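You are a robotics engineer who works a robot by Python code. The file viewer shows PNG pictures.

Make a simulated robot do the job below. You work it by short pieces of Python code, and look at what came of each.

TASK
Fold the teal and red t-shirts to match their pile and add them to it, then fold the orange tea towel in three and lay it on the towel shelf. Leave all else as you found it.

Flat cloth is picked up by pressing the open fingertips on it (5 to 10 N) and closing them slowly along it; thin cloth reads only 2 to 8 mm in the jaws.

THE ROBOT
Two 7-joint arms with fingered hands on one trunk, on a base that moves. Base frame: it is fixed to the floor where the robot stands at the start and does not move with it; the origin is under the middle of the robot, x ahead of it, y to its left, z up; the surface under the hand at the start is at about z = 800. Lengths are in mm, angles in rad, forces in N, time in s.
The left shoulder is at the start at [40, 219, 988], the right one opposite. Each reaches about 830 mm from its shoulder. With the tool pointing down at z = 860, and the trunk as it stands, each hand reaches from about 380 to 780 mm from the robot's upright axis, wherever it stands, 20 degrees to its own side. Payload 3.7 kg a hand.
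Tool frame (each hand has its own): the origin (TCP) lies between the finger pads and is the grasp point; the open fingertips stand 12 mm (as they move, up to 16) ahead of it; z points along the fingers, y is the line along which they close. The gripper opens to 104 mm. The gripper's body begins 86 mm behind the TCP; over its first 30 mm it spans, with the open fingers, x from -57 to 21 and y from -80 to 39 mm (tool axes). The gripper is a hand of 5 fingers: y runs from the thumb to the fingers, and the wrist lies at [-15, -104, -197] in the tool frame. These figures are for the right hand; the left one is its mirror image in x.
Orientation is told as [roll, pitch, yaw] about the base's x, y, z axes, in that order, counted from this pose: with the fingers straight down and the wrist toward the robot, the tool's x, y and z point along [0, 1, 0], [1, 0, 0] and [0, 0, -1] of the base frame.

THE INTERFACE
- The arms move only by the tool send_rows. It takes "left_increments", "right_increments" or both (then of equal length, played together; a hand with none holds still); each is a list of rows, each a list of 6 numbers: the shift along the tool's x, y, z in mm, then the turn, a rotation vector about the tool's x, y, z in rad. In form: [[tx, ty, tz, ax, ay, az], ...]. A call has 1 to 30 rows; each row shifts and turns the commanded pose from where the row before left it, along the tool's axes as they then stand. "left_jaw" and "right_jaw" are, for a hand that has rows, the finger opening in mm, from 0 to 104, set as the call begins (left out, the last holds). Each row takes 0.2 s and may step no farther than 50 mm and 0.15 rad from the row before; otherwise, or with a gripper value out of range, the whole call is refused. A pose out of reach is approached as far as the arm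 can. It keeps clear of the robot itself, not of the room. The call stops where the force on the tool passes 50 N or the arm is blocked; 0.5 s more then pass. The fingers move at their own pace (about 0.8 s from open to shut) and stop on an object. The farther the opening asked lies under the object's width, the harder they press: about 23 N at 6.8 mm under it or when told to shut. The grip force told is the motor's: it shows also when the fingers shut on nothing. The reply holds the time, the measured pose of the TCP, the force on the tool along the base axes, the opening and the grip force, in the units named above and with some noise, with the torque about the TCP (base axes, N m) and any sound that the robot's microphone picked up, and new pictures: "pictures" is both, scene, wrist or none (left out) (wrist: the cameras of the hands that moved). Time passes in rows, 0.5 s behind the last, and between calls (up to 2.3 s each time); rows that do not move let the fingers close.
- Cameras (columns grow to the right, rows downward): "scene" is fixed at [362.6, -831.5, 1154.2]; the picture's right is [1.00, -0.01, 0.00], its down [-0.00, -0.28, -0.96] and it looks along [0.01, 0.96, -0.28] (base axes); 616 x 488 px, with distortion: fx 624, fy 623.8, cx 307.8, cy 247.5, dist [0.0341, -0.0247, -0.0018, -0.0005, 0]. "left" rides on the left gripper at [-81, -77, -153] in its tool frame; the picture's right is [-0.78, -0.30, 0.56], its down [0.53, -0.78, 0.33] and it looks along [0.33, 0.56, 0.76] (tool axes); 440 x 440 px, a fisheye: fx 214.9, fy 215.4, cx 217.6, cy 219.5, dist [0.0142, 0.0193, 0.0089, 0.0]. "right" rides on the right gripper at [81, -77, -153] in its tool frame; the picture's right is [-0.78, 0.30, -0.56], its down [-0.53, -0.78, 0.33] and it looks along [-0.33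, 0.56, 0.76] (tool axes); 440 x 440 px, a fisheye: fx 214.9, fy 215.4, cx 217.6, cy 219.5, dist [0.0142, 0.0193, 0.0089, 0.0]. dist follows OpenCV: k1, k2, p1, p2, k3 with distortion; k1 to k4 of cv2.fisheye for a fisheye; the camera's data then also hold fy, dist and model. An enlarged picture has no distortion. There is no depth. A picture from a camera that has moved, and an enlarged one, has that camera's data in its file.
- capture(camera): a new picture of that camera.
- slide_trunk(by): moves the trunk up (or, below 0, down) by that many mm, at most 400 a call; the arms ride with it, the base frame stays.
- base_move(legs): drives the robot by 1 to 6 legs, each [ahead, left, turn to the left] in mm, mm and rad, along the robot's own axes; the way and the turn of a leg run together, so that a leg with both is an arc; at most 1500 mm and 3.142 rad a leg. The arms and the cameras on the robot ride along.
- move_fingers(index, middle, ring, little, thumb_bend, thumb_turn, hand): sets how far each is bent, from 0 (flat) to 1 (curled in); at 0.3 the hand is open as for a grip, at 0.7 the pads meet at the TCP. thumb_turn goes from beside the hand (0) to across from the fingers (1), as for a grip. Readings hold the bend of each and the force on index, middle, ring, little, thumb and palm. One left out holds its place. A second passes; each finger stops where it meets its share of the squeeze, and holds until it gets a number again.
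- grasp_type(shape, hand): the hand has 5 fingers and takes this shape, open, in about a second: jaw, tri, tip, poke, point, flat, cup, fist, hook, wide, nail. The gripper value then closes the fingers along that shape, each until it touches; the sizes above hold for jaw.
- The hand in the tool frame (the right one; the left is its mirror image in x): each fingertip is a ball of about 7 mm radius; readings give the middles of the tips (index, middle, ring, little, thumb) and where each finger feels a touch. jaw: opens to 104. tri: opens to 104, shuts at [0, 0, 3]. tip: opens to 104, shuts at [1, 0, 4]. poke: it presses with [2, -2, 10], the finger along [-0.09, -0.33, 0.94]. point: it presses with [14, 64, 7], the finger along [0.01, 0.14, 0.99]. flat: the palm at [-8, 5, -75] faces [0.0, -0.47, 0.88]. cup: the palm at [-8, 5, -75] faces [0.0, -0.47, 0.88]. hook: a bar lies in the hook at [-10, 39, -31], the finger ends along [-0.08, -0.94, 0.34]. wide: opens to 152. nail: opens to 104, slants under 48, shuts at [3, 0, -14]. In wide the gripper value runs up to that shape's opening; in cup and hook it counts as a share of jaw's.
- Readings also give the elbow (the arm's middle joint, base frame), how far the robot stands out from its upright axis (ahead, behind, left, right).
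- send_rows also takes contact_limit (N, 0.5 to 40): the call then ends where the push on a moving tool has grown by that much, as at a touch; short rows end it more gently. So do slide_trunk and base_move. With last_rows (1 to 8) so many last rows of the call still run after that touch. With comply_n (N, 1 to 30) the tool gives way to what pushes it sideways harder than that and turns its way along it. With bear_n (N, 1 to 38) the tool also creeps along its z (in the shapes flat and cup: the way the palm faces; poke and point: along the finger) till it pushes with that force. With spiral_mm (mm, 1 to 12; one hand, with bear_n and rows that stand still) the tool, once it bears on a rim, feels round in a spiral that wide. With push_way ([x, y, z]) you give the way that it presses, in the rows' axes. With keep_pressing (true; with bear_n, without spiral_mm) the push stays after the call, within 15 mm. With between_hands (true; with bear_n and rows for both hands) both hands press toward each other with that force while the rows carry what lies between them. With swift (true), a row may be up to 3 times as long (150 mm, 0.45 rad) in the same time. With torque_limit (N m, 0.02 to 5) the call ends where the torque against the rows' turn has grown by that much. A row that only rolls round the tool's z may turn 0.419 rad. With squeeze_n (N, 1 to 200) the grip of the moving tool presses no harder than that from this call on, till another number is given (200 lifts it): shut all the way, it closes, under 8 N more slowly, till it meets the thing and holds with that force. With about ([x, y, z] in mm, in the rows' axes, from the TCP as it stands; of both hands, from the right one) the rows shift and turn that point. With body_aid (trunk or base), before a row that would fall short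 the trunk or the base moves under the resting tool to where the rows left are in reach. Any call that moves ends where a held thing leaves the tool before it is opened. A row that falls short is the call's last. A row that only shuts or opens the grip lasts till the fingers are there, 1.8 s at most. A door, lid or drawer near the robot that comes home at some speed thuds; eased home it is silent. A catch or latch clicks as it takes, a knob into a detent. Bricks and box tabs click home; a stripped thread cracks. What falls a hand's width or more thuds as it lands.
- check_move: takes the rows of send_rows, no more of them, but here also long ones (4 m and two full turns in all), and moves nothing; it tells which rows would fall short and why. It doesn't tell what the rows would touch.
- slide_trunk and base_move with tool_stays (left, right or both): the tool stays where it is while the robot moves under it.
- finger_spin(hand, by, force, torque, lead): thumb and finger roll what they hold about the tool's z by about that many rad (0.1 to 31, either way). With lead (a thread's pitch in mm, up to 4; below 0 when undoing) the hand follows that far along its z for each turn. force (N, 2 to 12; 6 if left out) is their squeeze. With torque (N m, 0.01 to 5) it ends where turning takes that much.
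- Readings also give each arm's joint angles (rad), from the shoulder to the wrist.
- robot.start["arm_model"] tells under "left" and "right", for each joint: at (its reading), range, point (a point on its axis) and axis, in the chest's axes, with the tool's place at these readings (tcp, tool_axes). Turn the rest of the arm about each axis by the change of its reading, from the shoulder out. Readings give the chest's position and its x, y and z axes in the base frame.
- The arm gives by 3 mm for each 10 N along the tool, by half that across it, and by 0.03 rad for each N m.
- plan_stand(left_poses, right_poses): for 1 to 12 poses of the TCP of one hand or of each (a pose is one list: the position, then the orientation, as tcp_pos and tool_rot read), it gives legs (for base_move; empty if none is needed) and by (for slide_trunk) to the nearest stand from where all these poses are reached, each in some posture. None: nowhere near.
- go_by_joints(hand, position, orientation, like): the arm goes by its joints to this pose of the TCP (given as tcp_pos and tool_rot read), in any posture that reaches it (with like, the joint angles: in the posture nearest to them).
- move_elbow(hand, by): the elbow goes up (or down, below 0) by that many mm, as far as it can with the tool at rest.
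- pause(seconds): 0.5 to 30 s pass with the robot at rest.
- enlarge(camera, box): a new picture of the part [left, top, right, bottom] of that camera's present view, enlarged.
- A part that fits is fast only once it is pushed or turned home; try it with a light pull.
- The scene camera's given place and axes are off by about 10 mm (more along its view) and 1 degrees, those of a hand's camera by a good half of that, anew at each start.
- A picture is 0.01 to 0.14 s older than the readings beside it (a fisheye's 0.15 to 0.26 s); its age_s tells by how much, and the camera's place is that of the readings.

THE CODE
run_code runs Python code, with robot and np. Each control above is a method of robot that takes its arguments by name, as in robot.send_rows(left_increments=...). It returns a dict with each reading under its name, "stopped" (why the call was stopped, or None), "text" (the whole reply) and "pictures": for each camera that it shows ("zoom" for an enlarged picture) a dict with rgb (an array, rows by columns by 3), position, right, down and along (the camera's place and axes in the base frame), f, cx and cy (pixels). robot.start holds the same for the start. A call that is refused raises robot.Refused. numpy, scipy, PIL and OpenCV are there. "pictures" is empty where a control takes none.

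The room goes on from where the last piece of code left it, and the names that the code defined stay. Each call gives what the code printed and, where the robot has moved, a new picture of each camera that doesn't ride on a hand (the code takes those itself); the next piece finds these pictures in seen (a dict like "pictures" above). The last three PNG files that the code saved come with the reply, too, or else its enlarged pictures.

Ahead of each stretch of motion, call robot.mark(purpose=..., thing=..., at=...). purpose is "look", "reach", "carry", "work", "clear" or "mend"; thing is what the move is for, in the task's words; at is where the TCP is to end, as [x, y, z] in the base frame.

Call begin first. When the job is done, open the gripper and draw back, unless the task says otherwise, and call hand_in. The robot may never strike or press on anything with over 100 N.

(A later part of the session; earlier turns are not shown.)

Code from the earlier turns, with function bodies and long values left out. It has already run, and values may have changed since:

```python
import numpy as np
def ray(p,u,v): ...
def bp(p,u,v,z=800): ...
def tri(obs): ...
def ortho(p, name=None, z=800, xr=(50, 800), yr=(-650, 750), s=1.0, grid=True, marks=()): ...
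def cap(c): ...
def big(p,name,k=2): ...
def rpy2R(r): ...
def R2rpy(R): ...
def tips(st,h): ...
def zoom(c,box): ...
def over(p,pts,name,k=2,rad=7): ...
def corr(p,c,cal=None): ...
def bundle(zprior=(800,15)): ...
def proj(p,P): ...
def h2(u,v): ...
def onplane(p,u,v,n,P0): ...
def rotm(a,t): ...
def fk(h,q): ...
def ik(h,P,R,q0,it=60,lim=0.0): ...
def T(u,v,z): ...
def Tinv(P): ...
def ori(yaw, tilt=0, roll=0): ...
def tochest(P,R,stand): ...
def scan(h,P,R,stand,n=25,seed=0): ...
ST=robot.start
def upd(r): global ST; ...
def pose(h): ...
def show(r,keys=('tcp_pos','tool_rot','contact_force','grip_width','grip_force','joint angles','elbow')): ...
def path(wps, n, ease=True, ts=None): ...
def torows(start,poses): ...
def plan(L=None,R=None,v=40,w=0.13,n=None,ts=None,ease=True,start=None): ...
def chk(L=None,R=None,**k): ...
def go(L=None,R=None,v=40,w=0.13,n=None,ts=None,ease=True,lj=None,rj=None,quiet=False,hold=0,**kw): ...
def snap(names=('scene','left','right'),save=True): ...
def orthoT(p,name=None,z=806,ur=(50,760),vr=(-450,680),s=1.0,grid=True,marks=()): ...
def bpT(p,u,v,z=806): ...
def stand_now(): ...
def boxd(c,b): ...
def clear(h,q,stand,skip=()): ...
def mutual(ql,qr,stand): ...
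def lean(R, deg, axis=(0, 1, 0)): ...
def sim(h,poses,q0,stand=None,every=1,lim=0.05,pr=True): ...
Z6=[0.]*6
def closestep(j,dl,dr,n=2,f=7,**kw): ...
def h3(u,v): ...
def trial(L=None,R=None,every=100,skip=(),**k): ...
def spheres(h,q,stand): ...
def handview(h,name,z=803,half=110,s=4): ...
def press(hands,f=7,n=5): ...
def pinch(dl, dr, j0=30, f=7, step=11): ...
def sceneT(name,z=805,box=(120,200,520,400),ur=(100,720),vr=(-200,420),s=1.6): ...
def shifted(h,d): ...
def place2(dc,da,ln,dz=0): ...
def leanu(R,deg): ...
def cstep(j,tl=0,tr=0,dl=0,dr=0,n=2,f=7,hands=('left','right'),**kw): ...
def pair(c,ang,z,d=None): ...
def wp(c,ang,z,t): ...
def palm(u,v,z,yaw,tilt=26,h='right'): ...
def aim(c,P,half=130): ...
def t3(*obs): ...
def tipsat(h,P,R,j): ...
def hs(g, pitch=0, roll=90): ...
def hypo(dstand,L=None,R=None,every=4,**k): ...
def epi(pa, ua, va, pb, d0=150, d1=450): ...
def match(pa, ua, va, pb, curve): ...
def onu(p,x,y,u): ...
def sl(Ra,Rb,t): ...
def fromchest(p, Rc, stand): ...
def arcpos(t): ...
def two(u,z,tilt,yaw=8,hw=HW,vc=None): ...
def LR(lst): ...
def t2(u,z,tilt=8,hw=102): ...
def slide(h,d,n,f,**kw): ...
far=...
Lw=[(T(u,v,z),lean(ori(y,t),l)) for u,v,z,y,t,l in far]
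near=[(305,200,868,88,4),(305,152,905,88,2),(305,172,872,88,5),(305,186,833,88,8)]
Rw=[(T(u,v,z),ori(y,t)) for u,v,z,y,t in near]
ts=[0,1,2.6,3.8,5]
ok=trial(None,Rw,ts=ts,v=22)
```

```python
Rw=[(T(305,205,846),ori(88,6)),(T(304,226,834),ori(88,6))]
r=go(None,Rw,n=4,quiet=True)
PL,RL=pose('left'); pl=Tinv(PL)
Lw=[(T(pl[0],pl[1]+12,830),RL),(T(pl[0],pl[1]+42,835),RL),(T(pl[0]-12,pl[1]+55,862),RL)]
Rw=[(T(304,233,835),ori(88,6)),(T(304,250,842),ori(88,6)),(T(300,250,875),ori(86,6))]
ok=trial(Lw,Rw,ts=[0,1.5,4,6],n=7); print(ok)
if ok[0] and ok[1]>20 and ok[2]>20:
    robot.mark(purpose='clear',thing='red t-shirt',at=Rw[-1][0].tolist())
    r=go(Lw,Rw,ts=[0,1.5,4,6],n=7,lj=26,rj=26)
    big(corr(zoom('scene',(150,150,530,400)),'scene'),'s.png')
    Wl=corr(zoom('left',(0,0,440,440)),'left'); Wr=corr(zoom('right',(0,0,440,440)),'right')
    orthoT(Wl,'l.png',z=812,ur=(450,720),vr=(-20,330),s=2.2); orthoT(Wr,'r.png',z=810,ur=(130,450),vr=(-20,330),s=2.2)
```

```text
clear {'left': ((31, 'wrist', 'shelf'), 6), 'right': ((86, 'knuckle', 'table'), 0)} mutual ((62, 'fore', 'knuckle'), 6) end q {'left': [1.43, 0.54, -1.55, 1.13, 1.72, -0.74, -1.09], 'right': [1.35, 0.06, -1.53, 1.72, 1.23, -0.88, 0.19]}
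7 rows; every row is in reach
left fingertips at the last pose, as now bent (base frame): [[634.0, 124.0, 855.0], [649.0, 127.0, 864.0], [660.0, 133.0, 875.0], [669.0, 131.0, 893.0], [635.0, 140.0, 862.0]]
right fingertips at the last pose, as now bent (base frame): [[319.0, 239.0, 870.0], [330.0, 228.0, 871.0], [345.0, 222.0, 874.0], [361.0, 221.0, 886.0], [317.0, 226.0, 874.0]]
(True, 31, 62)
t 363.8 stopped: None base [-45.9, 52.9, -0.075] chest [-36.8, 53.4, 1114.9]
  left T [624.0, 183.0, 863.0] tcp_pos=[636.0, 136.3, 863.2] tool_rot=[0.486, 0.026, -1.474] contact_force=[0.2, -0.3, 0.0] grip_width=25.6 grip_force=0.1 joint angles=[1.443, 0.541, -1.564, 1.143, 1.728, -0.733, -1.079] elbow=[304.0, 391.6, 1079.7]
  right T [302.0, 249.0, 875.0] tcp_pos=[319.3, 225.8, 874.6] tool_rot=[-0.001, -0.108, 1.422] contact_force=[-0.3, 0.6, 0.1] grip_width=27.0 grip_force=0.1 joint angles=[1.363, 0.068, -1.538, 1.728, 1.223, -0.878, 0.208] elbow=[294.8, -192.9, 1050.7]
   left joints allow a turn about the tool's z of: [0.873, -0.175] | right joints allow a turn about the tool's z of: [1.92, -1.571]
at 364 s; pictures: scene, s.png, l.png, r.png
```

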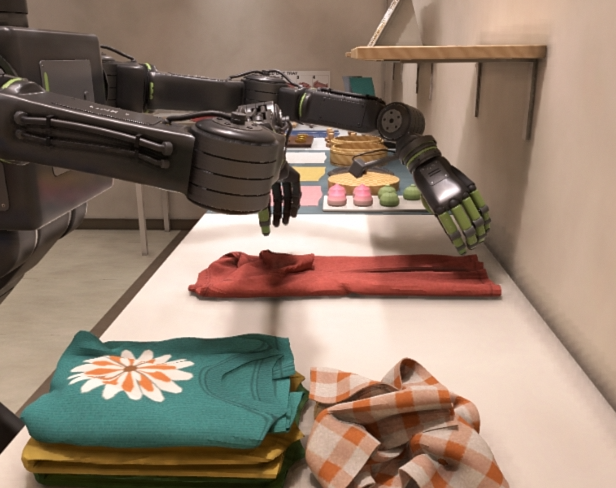

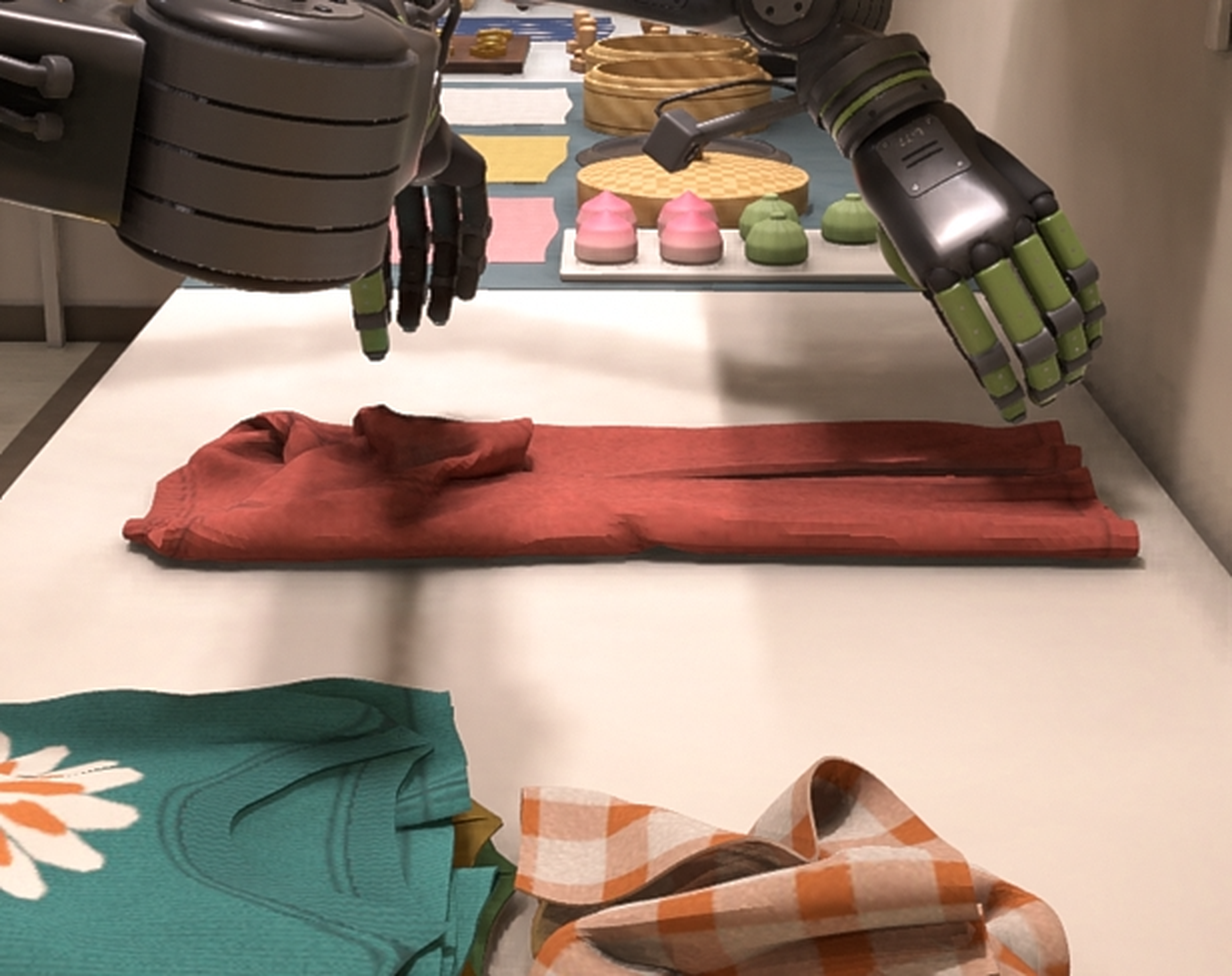

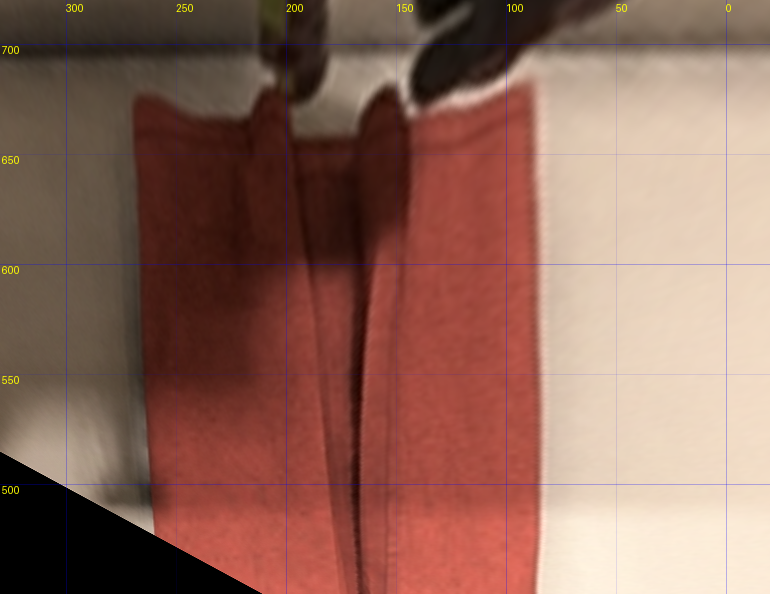

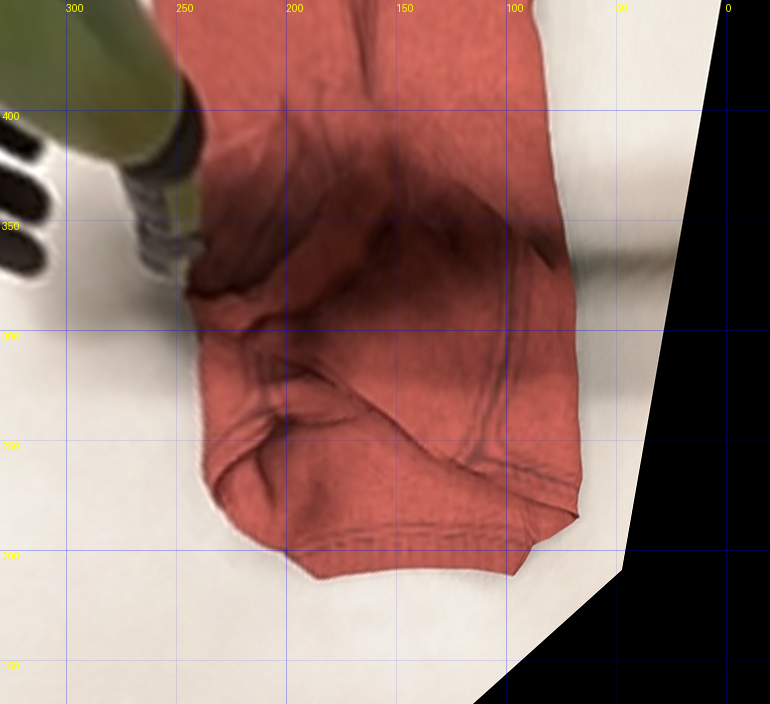

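```python
As=corr(zoom('scene',(180,215,340,342)),'scene'); big(As,'s.png')
Ar=aim('right',T(300,170,820),120); big(Ar,'r.png')
```

```text
at 364 s; pictures: s.png, r.png
```

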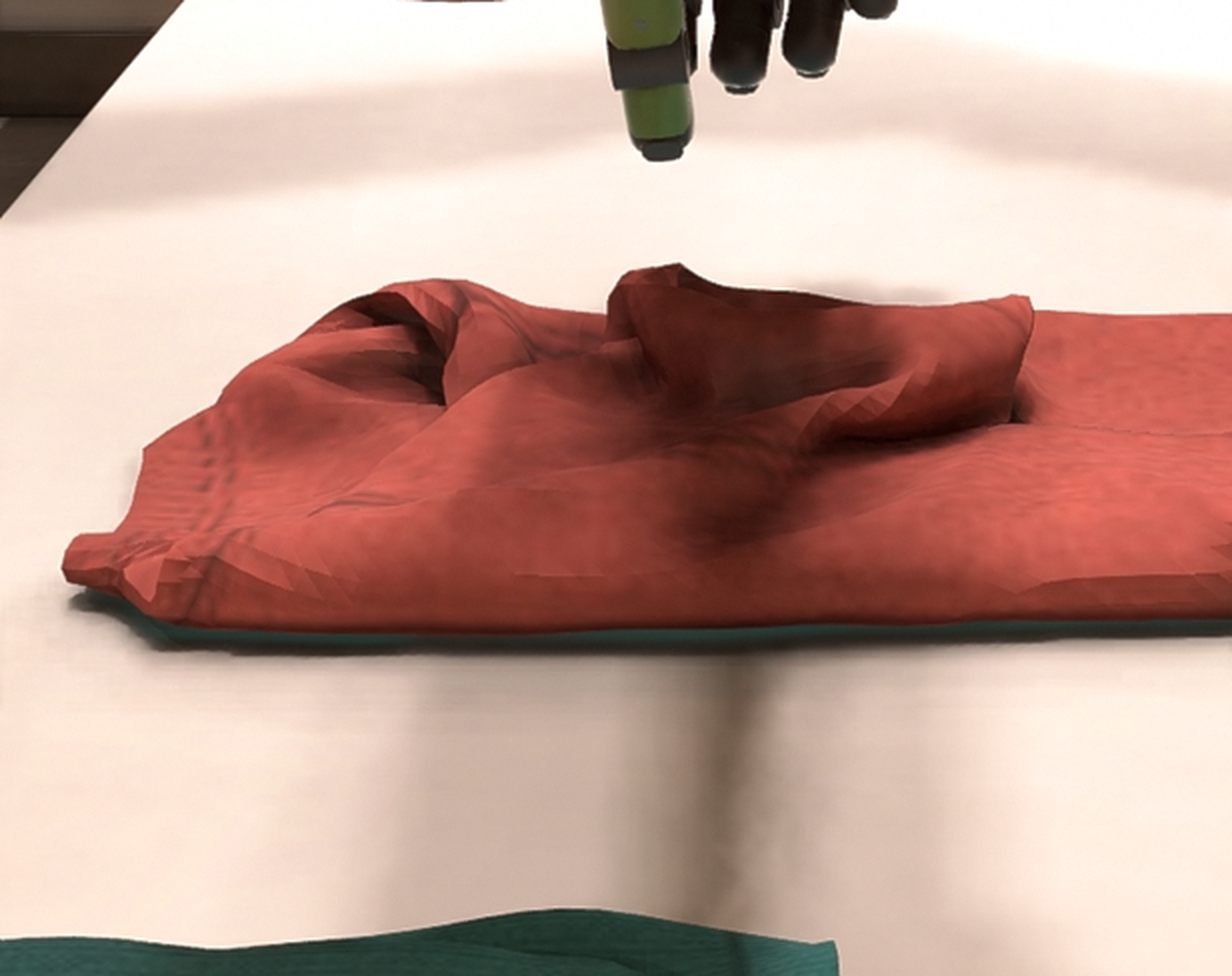

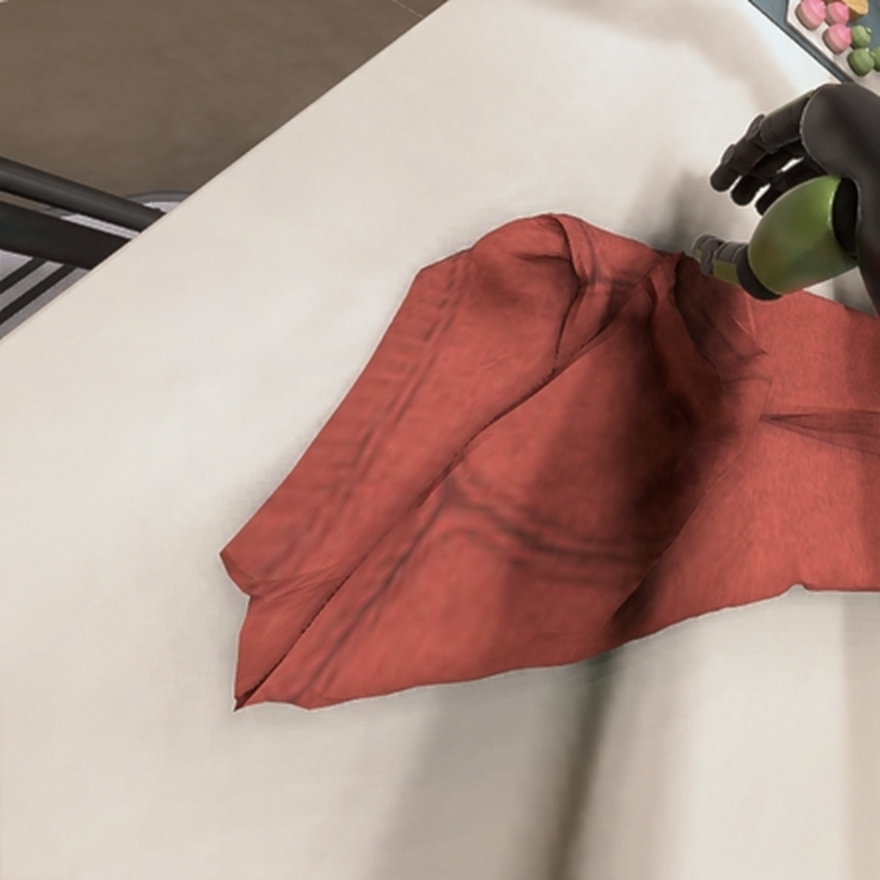

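```python
print('tip',t3((As,680,264),(Ar,684,254)),'low',t3((As,1028,297),(Ar,765,352)))
edge=[(684,254),(677,285),(690,310),(730,335),(765,352)]
for p in [(720,287),(780,293),(850,304),(950,302)]: print(match(As,*p,Ar,edge))
print('upper edge',t3((As,612,300),(Ar,655,290)))
print('collar',t3((As,64,570),(Ar,220,553)),t3((As,143,450),(Ar,420,270)),'rfold',t3((As,160,618),(Ar,236,710)))
Wr=corr(zoom('right',(0,0,440,440)),'right'); orthoT(Wr,'r.png',z=832,ur=(230,430),vr=(100,300),s=4)
```

```text
tip (array([302.9, 234. , 835. ]), [[4.0, -3.0], [-2.0, 0.0]]) low (array([381.5, 196.8, 837.1]), [[-2.0, 2.0], [1.0, -0.0]])
(np.float64(0.14142135623730953), array([309.6, 238.5, 826.7]), array([684., 254.]))
(np.float64(0.46055512754639893), array([326.7, 202.9, 836.6]), array([701., 317.]))
(np.float64(0.14142135623730953), array([342.6, 200.7, 834.9]), array([720., 329.]))
(np.float64(0.14142135623730953), array([365.1, 197.6, 836.5]), array([748., 344.]))
upper edge (array([290.7, 207.4, 834.5]), [[5.0, -3.0], [-2.0, 0.0]])
collar (array([188.4,  96.6, 809.3]), [[0.0, 0.0], [-0.0, 0.0]]) (array([185.6, 186.5, 803.7]), [[1.0, 0.0], [-1.0, -0.0]]) rfold (array([214.9,  67. , 810.6]), [[1.0, -0.0], [-1.0, 0.0]])
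at 364 s; pictures: r.png
```

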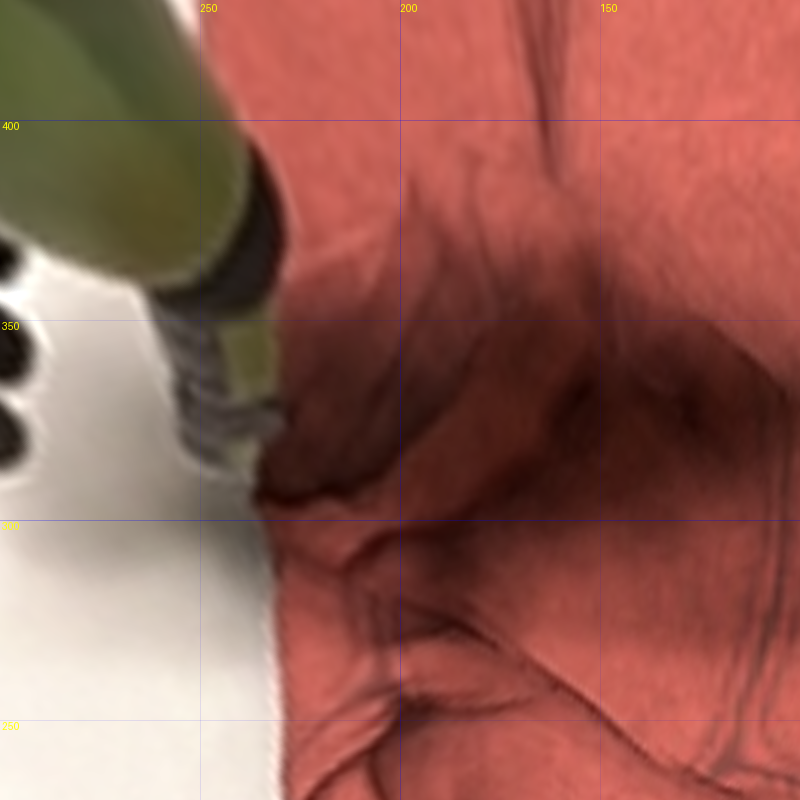

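```python
robot.mark(purpose='mend',thing='red t-shirt',at=T(319,206,829).tolist())
Rw=[(T(318,208,858),ori(70,2)),(T(319,206,829),ori(67,0))]
ok=trial(None,Rw,v=20); print(ok)
if ok[0] and ok[1]>20 and ok[2]>20:
    r=go(None,Rw,v=20,rj=48,quiet=True)
    big(aim('right',pose('right')[0],70),'r0.png')
    print(np.round([Tinv(t) for t in tips(ST,'right')]),r['right_contact_force'])
    big(corr(zoom('scene',(200,200,360,327)),'scene'),'s.png')
```

```text
clear {'right': ((78, 'knuckle', 'table'), 4)} mutual ((67, 'fore', 'knuckle'), 0) end q {'right': [1.31, 0.13, -1.61, 1.8, 0.95, -1.01, 0.61]}
5 rows; every row is in reach
right fingertips at the last pose, as now bent (base frame): [[336.0, 203.0, 824.0], [351.0, 195.0, 824.0], [367.0, 187.0, 828.0], [381.0, 183.0, 840.0], [323.0, 164.0, 825.0]]
(True, 78, 67)
[[326. 238. 823.]
 [342. 231. 824.]
 [357. 224. 828.]
 [372. 221. 840.]
 [306. 177. 825.]] [-0.1, 0.9, 0.2]
at 365 s; pictures: scene, r0.png, s.png
```

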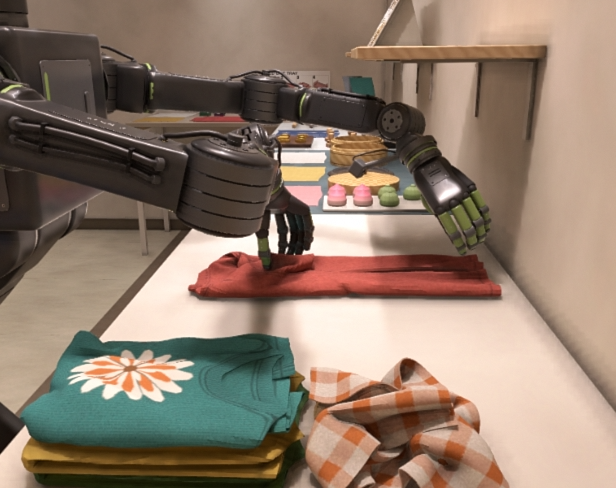

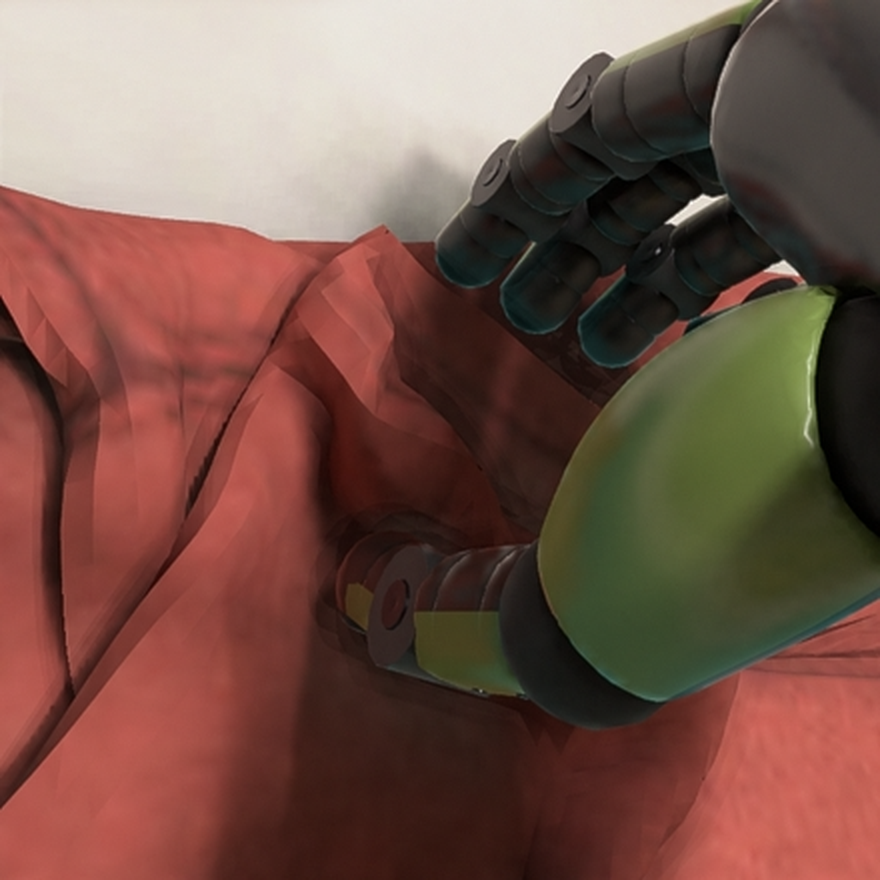

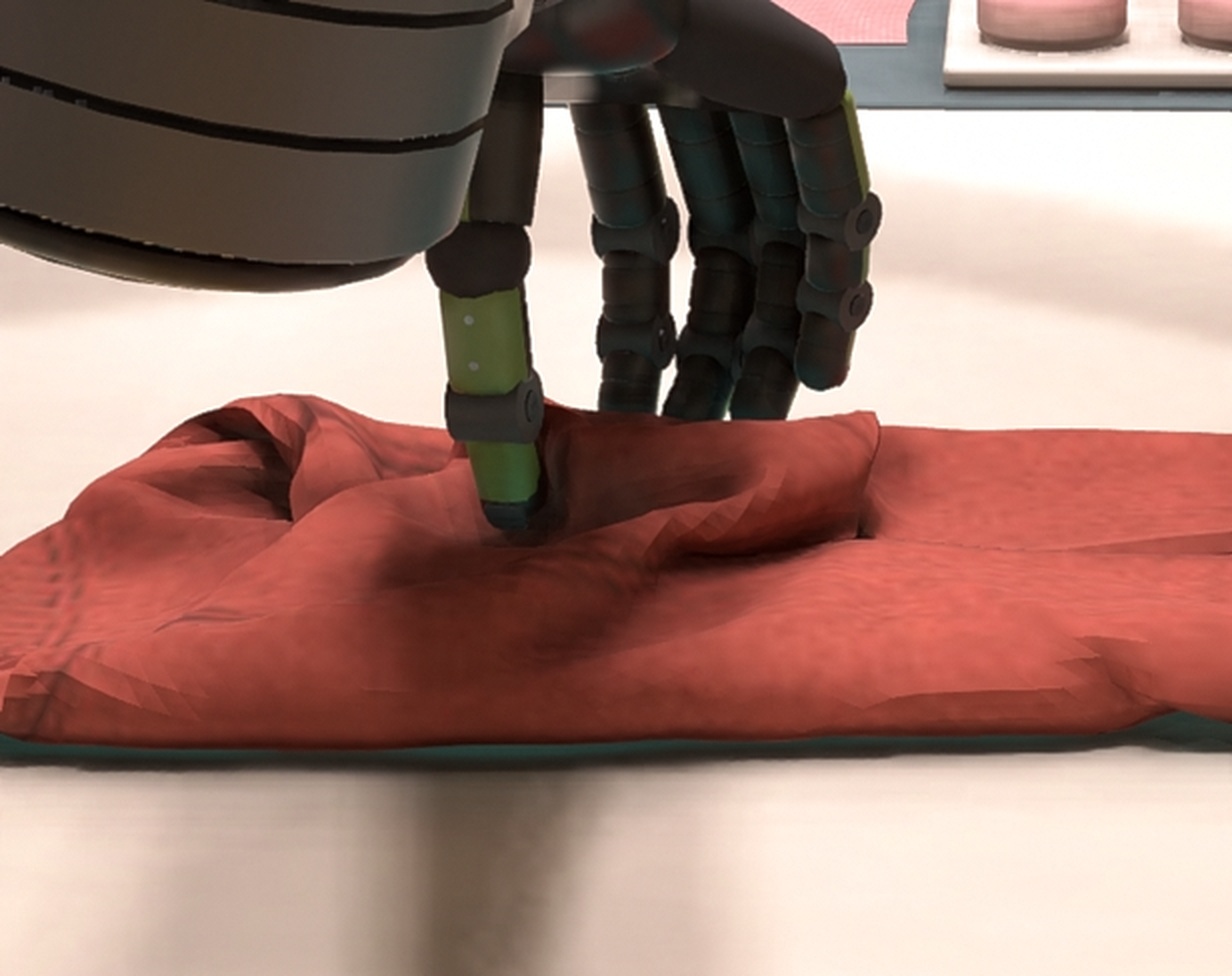

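```python
upd(robot.send_rows(right_increments=[Z6]*2,right_jaw=20,squeeze_n=20))
r=upd(robot.send_rows(right_increments=[Z6]*3,right_jaw=0)); print(r['right_grip_width'],r['right_grip_force'])
near=[(316,192,860,72,0),(312,150,898,78,0),(308,85,925,84,0),(306,30,915,86,0)]
Rw=[(T(u,v,z),ori(y,t)) for u,v,z,y,t in near]
ok=trial(None,Rw,v=22); print(ok)
if ok[0] and ok[1]>20 and ok[2]>20:
    robot.mark(purpose='mend',thing='red t-shirt',at=Rw[-1][0].tolist())
    r=go(None,Rw,v=22)
    big(corr(zoom('scene',(150,150,450,388)),'scene'),'s.png')
    Wr=corr(zoom('right',(0,0,440,440)),'right'); orthoT(Wr,'r.png',z=808,ur=(130,450),vr=(-40,310),s=2.2)
    big(aim('right',T(300,70,850),130),'r0.png')
```

```text
5.7 20.2
clear {'right': ((81, 'knuckle', 'table'), 0)} mutual ((69, 'cam', 'knuckle'), 1) end q {'right': [1.43, 0.71, -1.42, 2.14, 1.57, -1.03, -0.1]}
13 rows; every row is in reach
right fingertips at the last pose, as now bent (base frame): [[301.0, 17.0, 912.0], [318.0, 14.0, 912.0], [334.0, 8.0, 915.0], [349.0, 7.0, 927.0], [304.0, 2.0, 914.0]]
(True, 81, 69)
t 371.3 stopped: None base [-45.9, 52.9, -0.075] chest [-38.3, 50.9, 1113.1]
  left T [624.0, 180.0, 865.0] tcp_pos=[635.5, 133.6, 865.0] tool_rot=[0.486, 0.026, -1.474] contact_force=[-0.1, -0.7, -0.3] grip_width=25.6 grip_force=0.1 joint angles=[1.447, 0.541, -1.562, 1.143, 1.728, -0.737, -1.079] elbow=[305.6, 391.2, 1079.4]
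  right T [304.0, 29.0, 915.0] tcp_pos=[305.7, 6.3, 914.7] tool_rot=[0.002, 0.003, 1.424] contact_force=[0.9, -1.1, -1.1] grip_width=3.5 grip_force=19.9 joint angles=[1.445, 0.71, -1.422, 2.149, 1.573, -1.037, -0.079] elbow=[220.0, -381.1, 1083.1]
   right joints allow a turn about the tool's z of: [2.618, -3.142]
at 371 s; pictures: scene, s.png, r.png, r0.png
```

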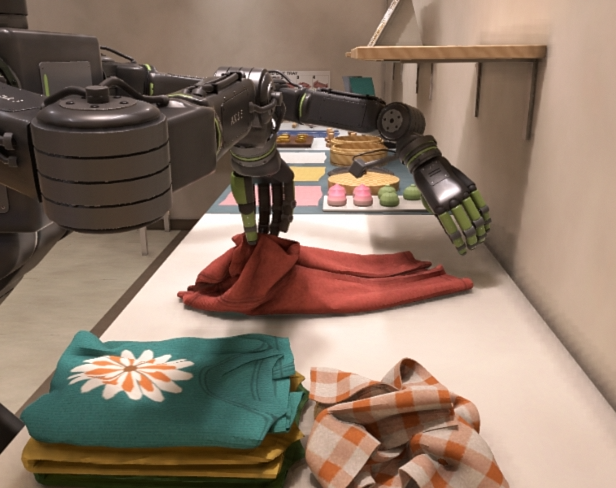

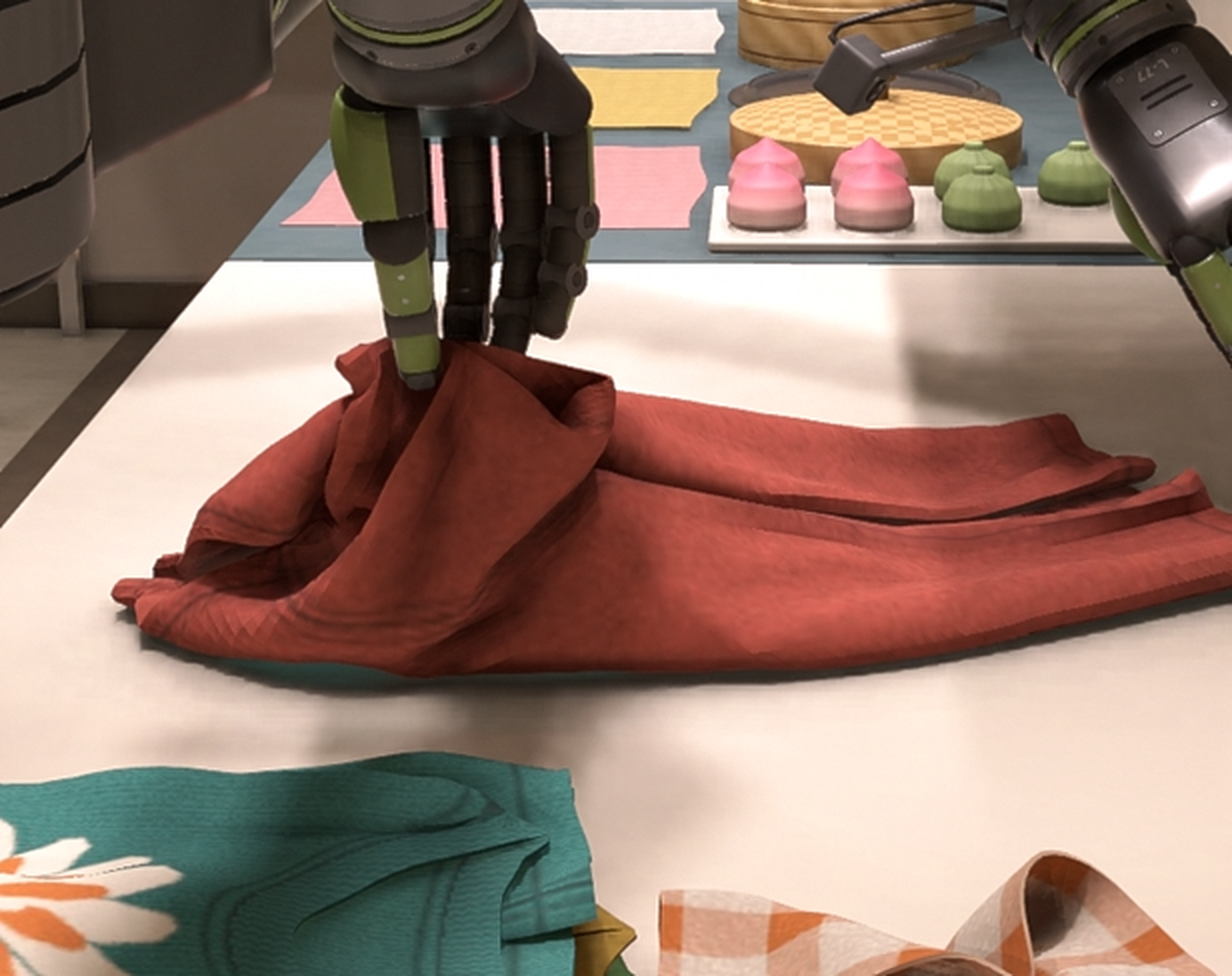

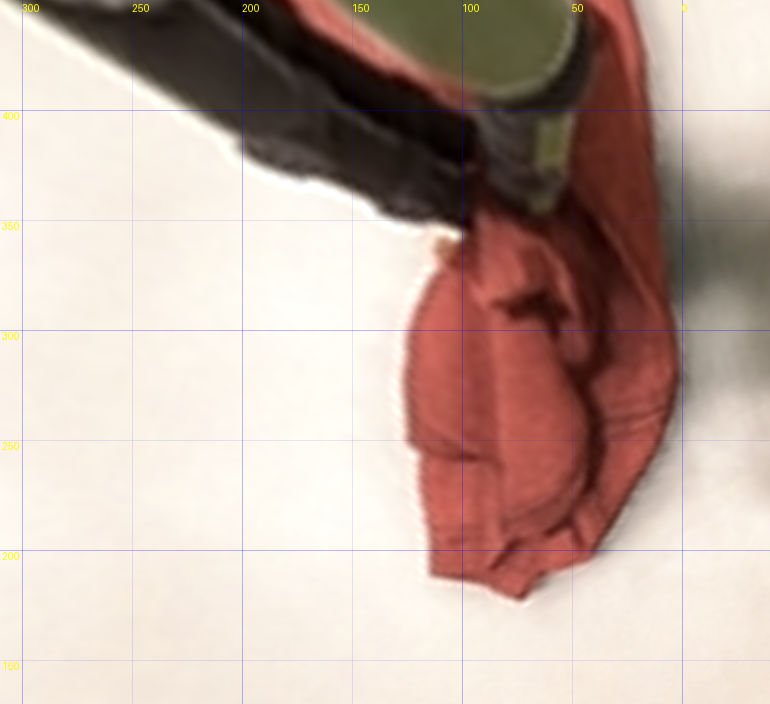

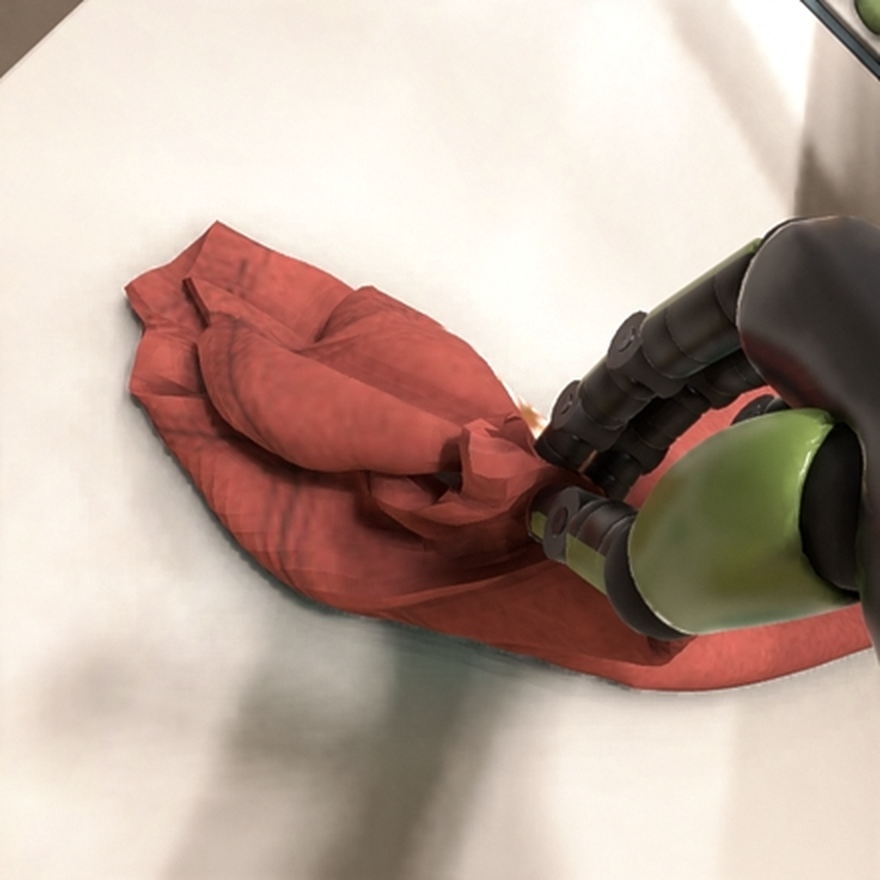

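```python
near=[(306,70,915,84,0),(308,122,893,80,0),(310,158,860,74,0),(311,172,832,72,0)]
Rw=[(T(u,v,z),ori(y,t)) for u,v,z,y,t in near]
ok=trial(None,Rw,v=20); print(ok)
if ok[0] and ok[1]>20 and ok[2]>20:
    robot.mark(purpose='mend',thing='red t-shirt',at=Rw[-1][0].tolist())
    r=go(None,Rw,v=20)
    big(corr(zoom('scene',(150,150,500,400)),'scene'),'s.png')
    Wr=corr(zoom('right',(0,0,440,440)),'right'); orthoT(Wr,'r.png',z=810,ur=(130,450),vr=(-40,310),s=2.2)
    Wl=corr(zoom('left',(0,0,440,440)),'left'); orthoT(Wl,'l.png',z=812,ur=(450,720),vr=(-20,380),s=2.2)
```

```text
clear {'right': ((81, 'knuckle', 'table'), 11)} mutual ((83, 'cam', 'knuckle'), 9) end q {'right': [1.32, 0.23, -1.6, 1.89, 1.02, -0.98, 0.49]}
12 rows; every row is in reach
right fingertips at the last pose, as now bent (base frame): [[321.0, 160.0, 829.0], [336.0, 154.0, 829.0], [351.0, 142.0, 834.0], [365.0, 138.0, 846.0], [321.0, 146.0, 832.0]]
(True, 81, 83)
t 374.7 stopped: None base [-45.9, 52.9, -0.075] chest [-37.3, 52.6, 1113.4]
  left T [624.0, 182.0, 863.0] tcp_pos=[635.7, 134.8, 862.6] tool_rot=[0.486, 0.026, -1.474] contact_force=[0.3, 0.4, -0.2] grip_width=25.6 grip_force=0.1 joint angles=[1.445, 0.541, -1.564, 1.143, 1.728, -0.735, -1.079] elbow=[305.6, 391.2, 1079.4]
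  right T [311.0, 174.0, 834.0] tcp_pos=[322.9, 150.0, 833.7] tool_rot=[0.0, -0.009, 1.181] contact_force=[-0.8, -0.4, 0.1] grip_width=3.5 grip_force=20.2 joint angles=[1.311, 0.243, -1.585, 1.908, 1.011, -0.99, 0.497] elbow=[281.5, -248.2, 1032.3]
   right joints allow a turn about the tool's z of: [2.443, -2.443]
at 375 s; pictures: scene, s.png, r.png, l.png
```

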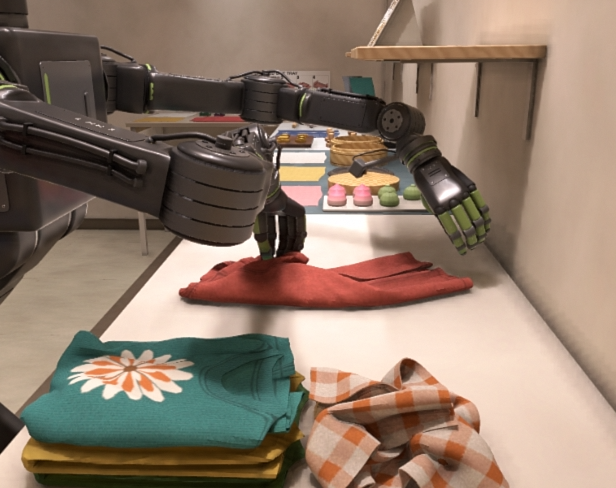

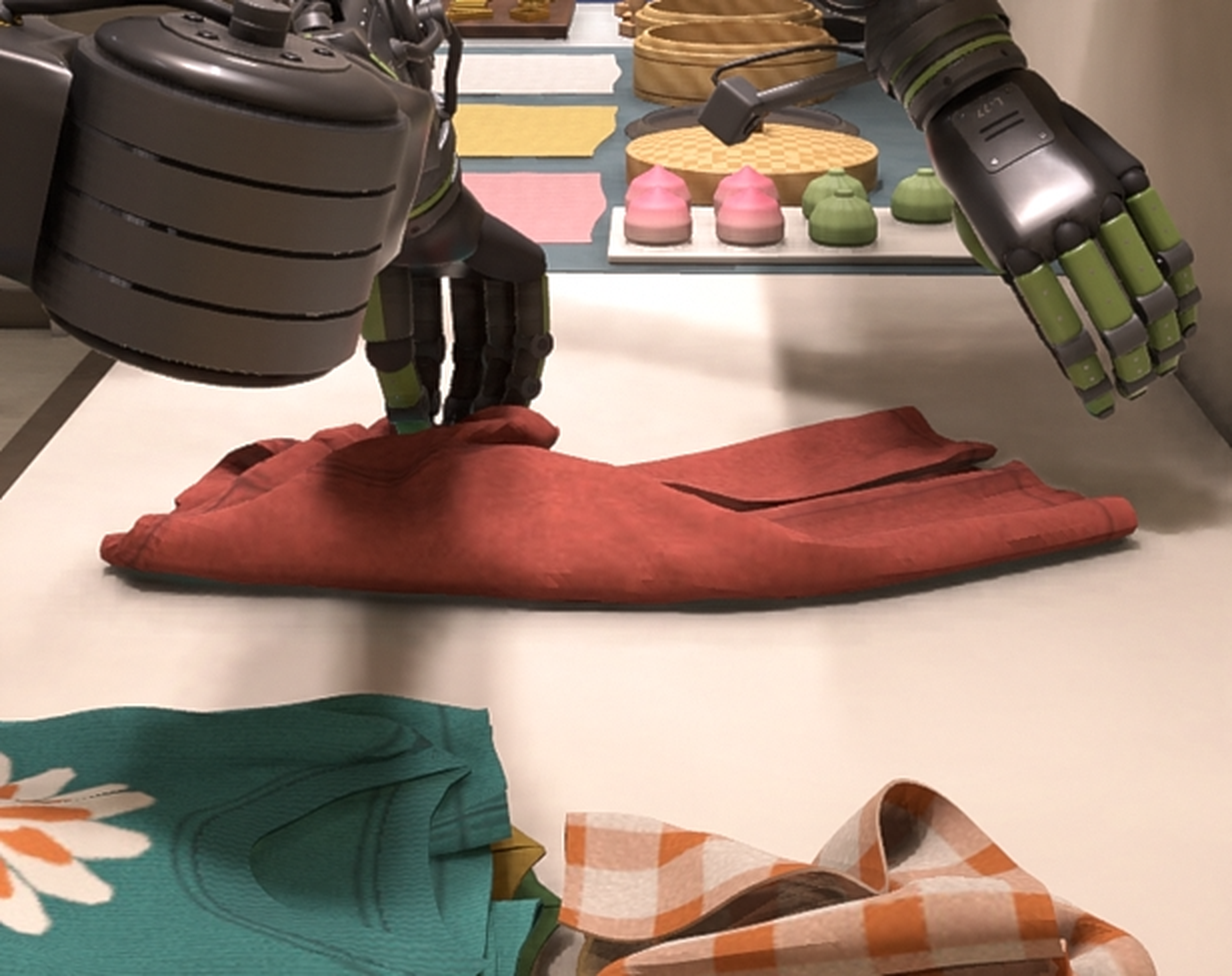

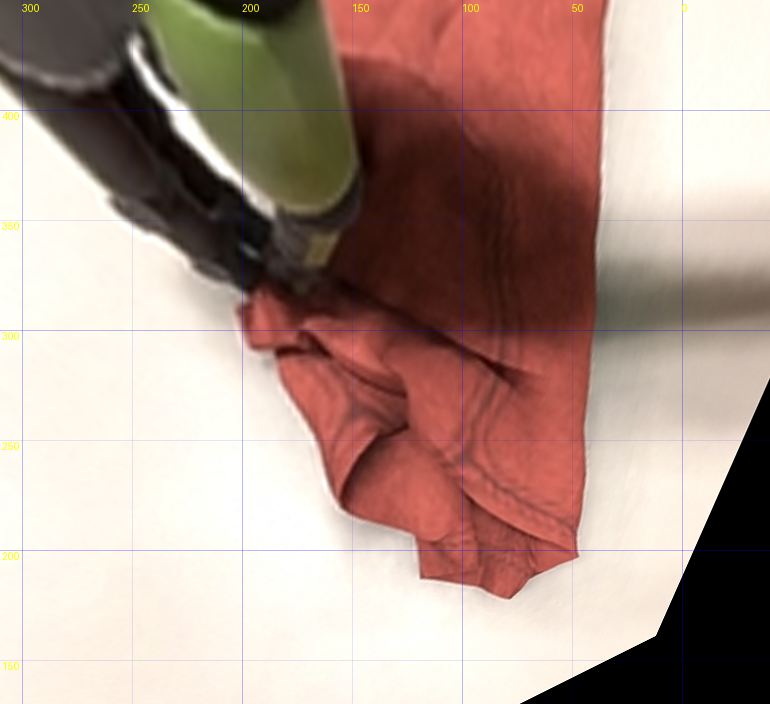

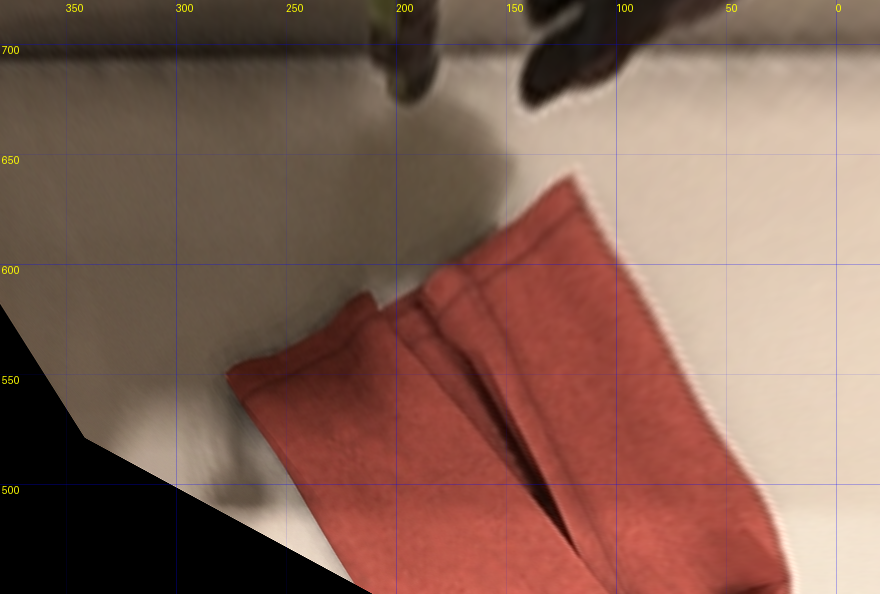

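```python
robot.mark(purpose='mend',thing='red t-shirt',at=T(450,40,900).tolist())
Rw=[(T(311,174,850),ori(72,0)),(T(330,140,895),ori(74,0)),(T(450,30,895),lean(ori(75,0),-10))]
ok=trial(None,Rw,v=35,ts=[0,1.3,2.6,5]); print(ok)
if ok[0] and ok[1]>20 and ok[2]>20:
    r=go(None,Rw,v=35,ts=[0,1.3,2.6,5],rj=36)
    PC=T(585,200,818)
    As=aim('scene',PC,110); Al=aim('left',PC,80); Ar=aim('right',PC,80)
    big(As,'s.png'); big(Al,'l.png'); big(Ar,'r.png')
```

```text
clear {'right': ((83, 'knuckle', 'table'), 0)} mutual ((76, 'cam', 'knuckle'), 5) end q {'right': [1.42, 0.61, -1.47, 1.77, 1.42, -0.91, -0.2]}
14 rows; every row is in reach
right fingertips at the last pose, as now bent (base frame): [[450.0, 7.0, 891.0], [465.0, 2.0, 894.0], [479.0, -10.0, 900.0], [491.0, -12.0, 915.0], [450.0, -7.0, 894.0]]
(True, 83, 76)
t 379.2 stopped: None base [-45.9, 52.9, -0.075] chest [-36.8, 51.9, 1114.3]
  left T [625.0, 180.0, 863.0] tcp_pos=[636.2, 133.2, 863.1] tool_rot=[0.486, 0.026, -1.474] contact_force=[1.2, -0.9, 0.3] grip_width=25.6 grip_force=0.1 joint angles=[1.443, 0.541, -1.564, 1.145, 1.728, -0.733, -1.079] elbow=[305.9, 392.0, 1077.2]
  right T [452.0, 31.0, 896.0] tcp_pos=[452.6, -2.7, 896.1] tool_rot=[-0.172, -0.042, 1.242] contact_force=[-0.1, 0.7, -0.1] grip_width=37.6 grip_force=0.2 joint angles=[1.428, 0.606, -1.464, 1.775, 1.412, -0.913, -0.194] elbow=[241.9, -353.9, 1078.3]
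   right joints allow a turn about the tool's z of: [2.967, -2.793]
at 379 s; pictures: scene, s.png, l.png, r.png
```

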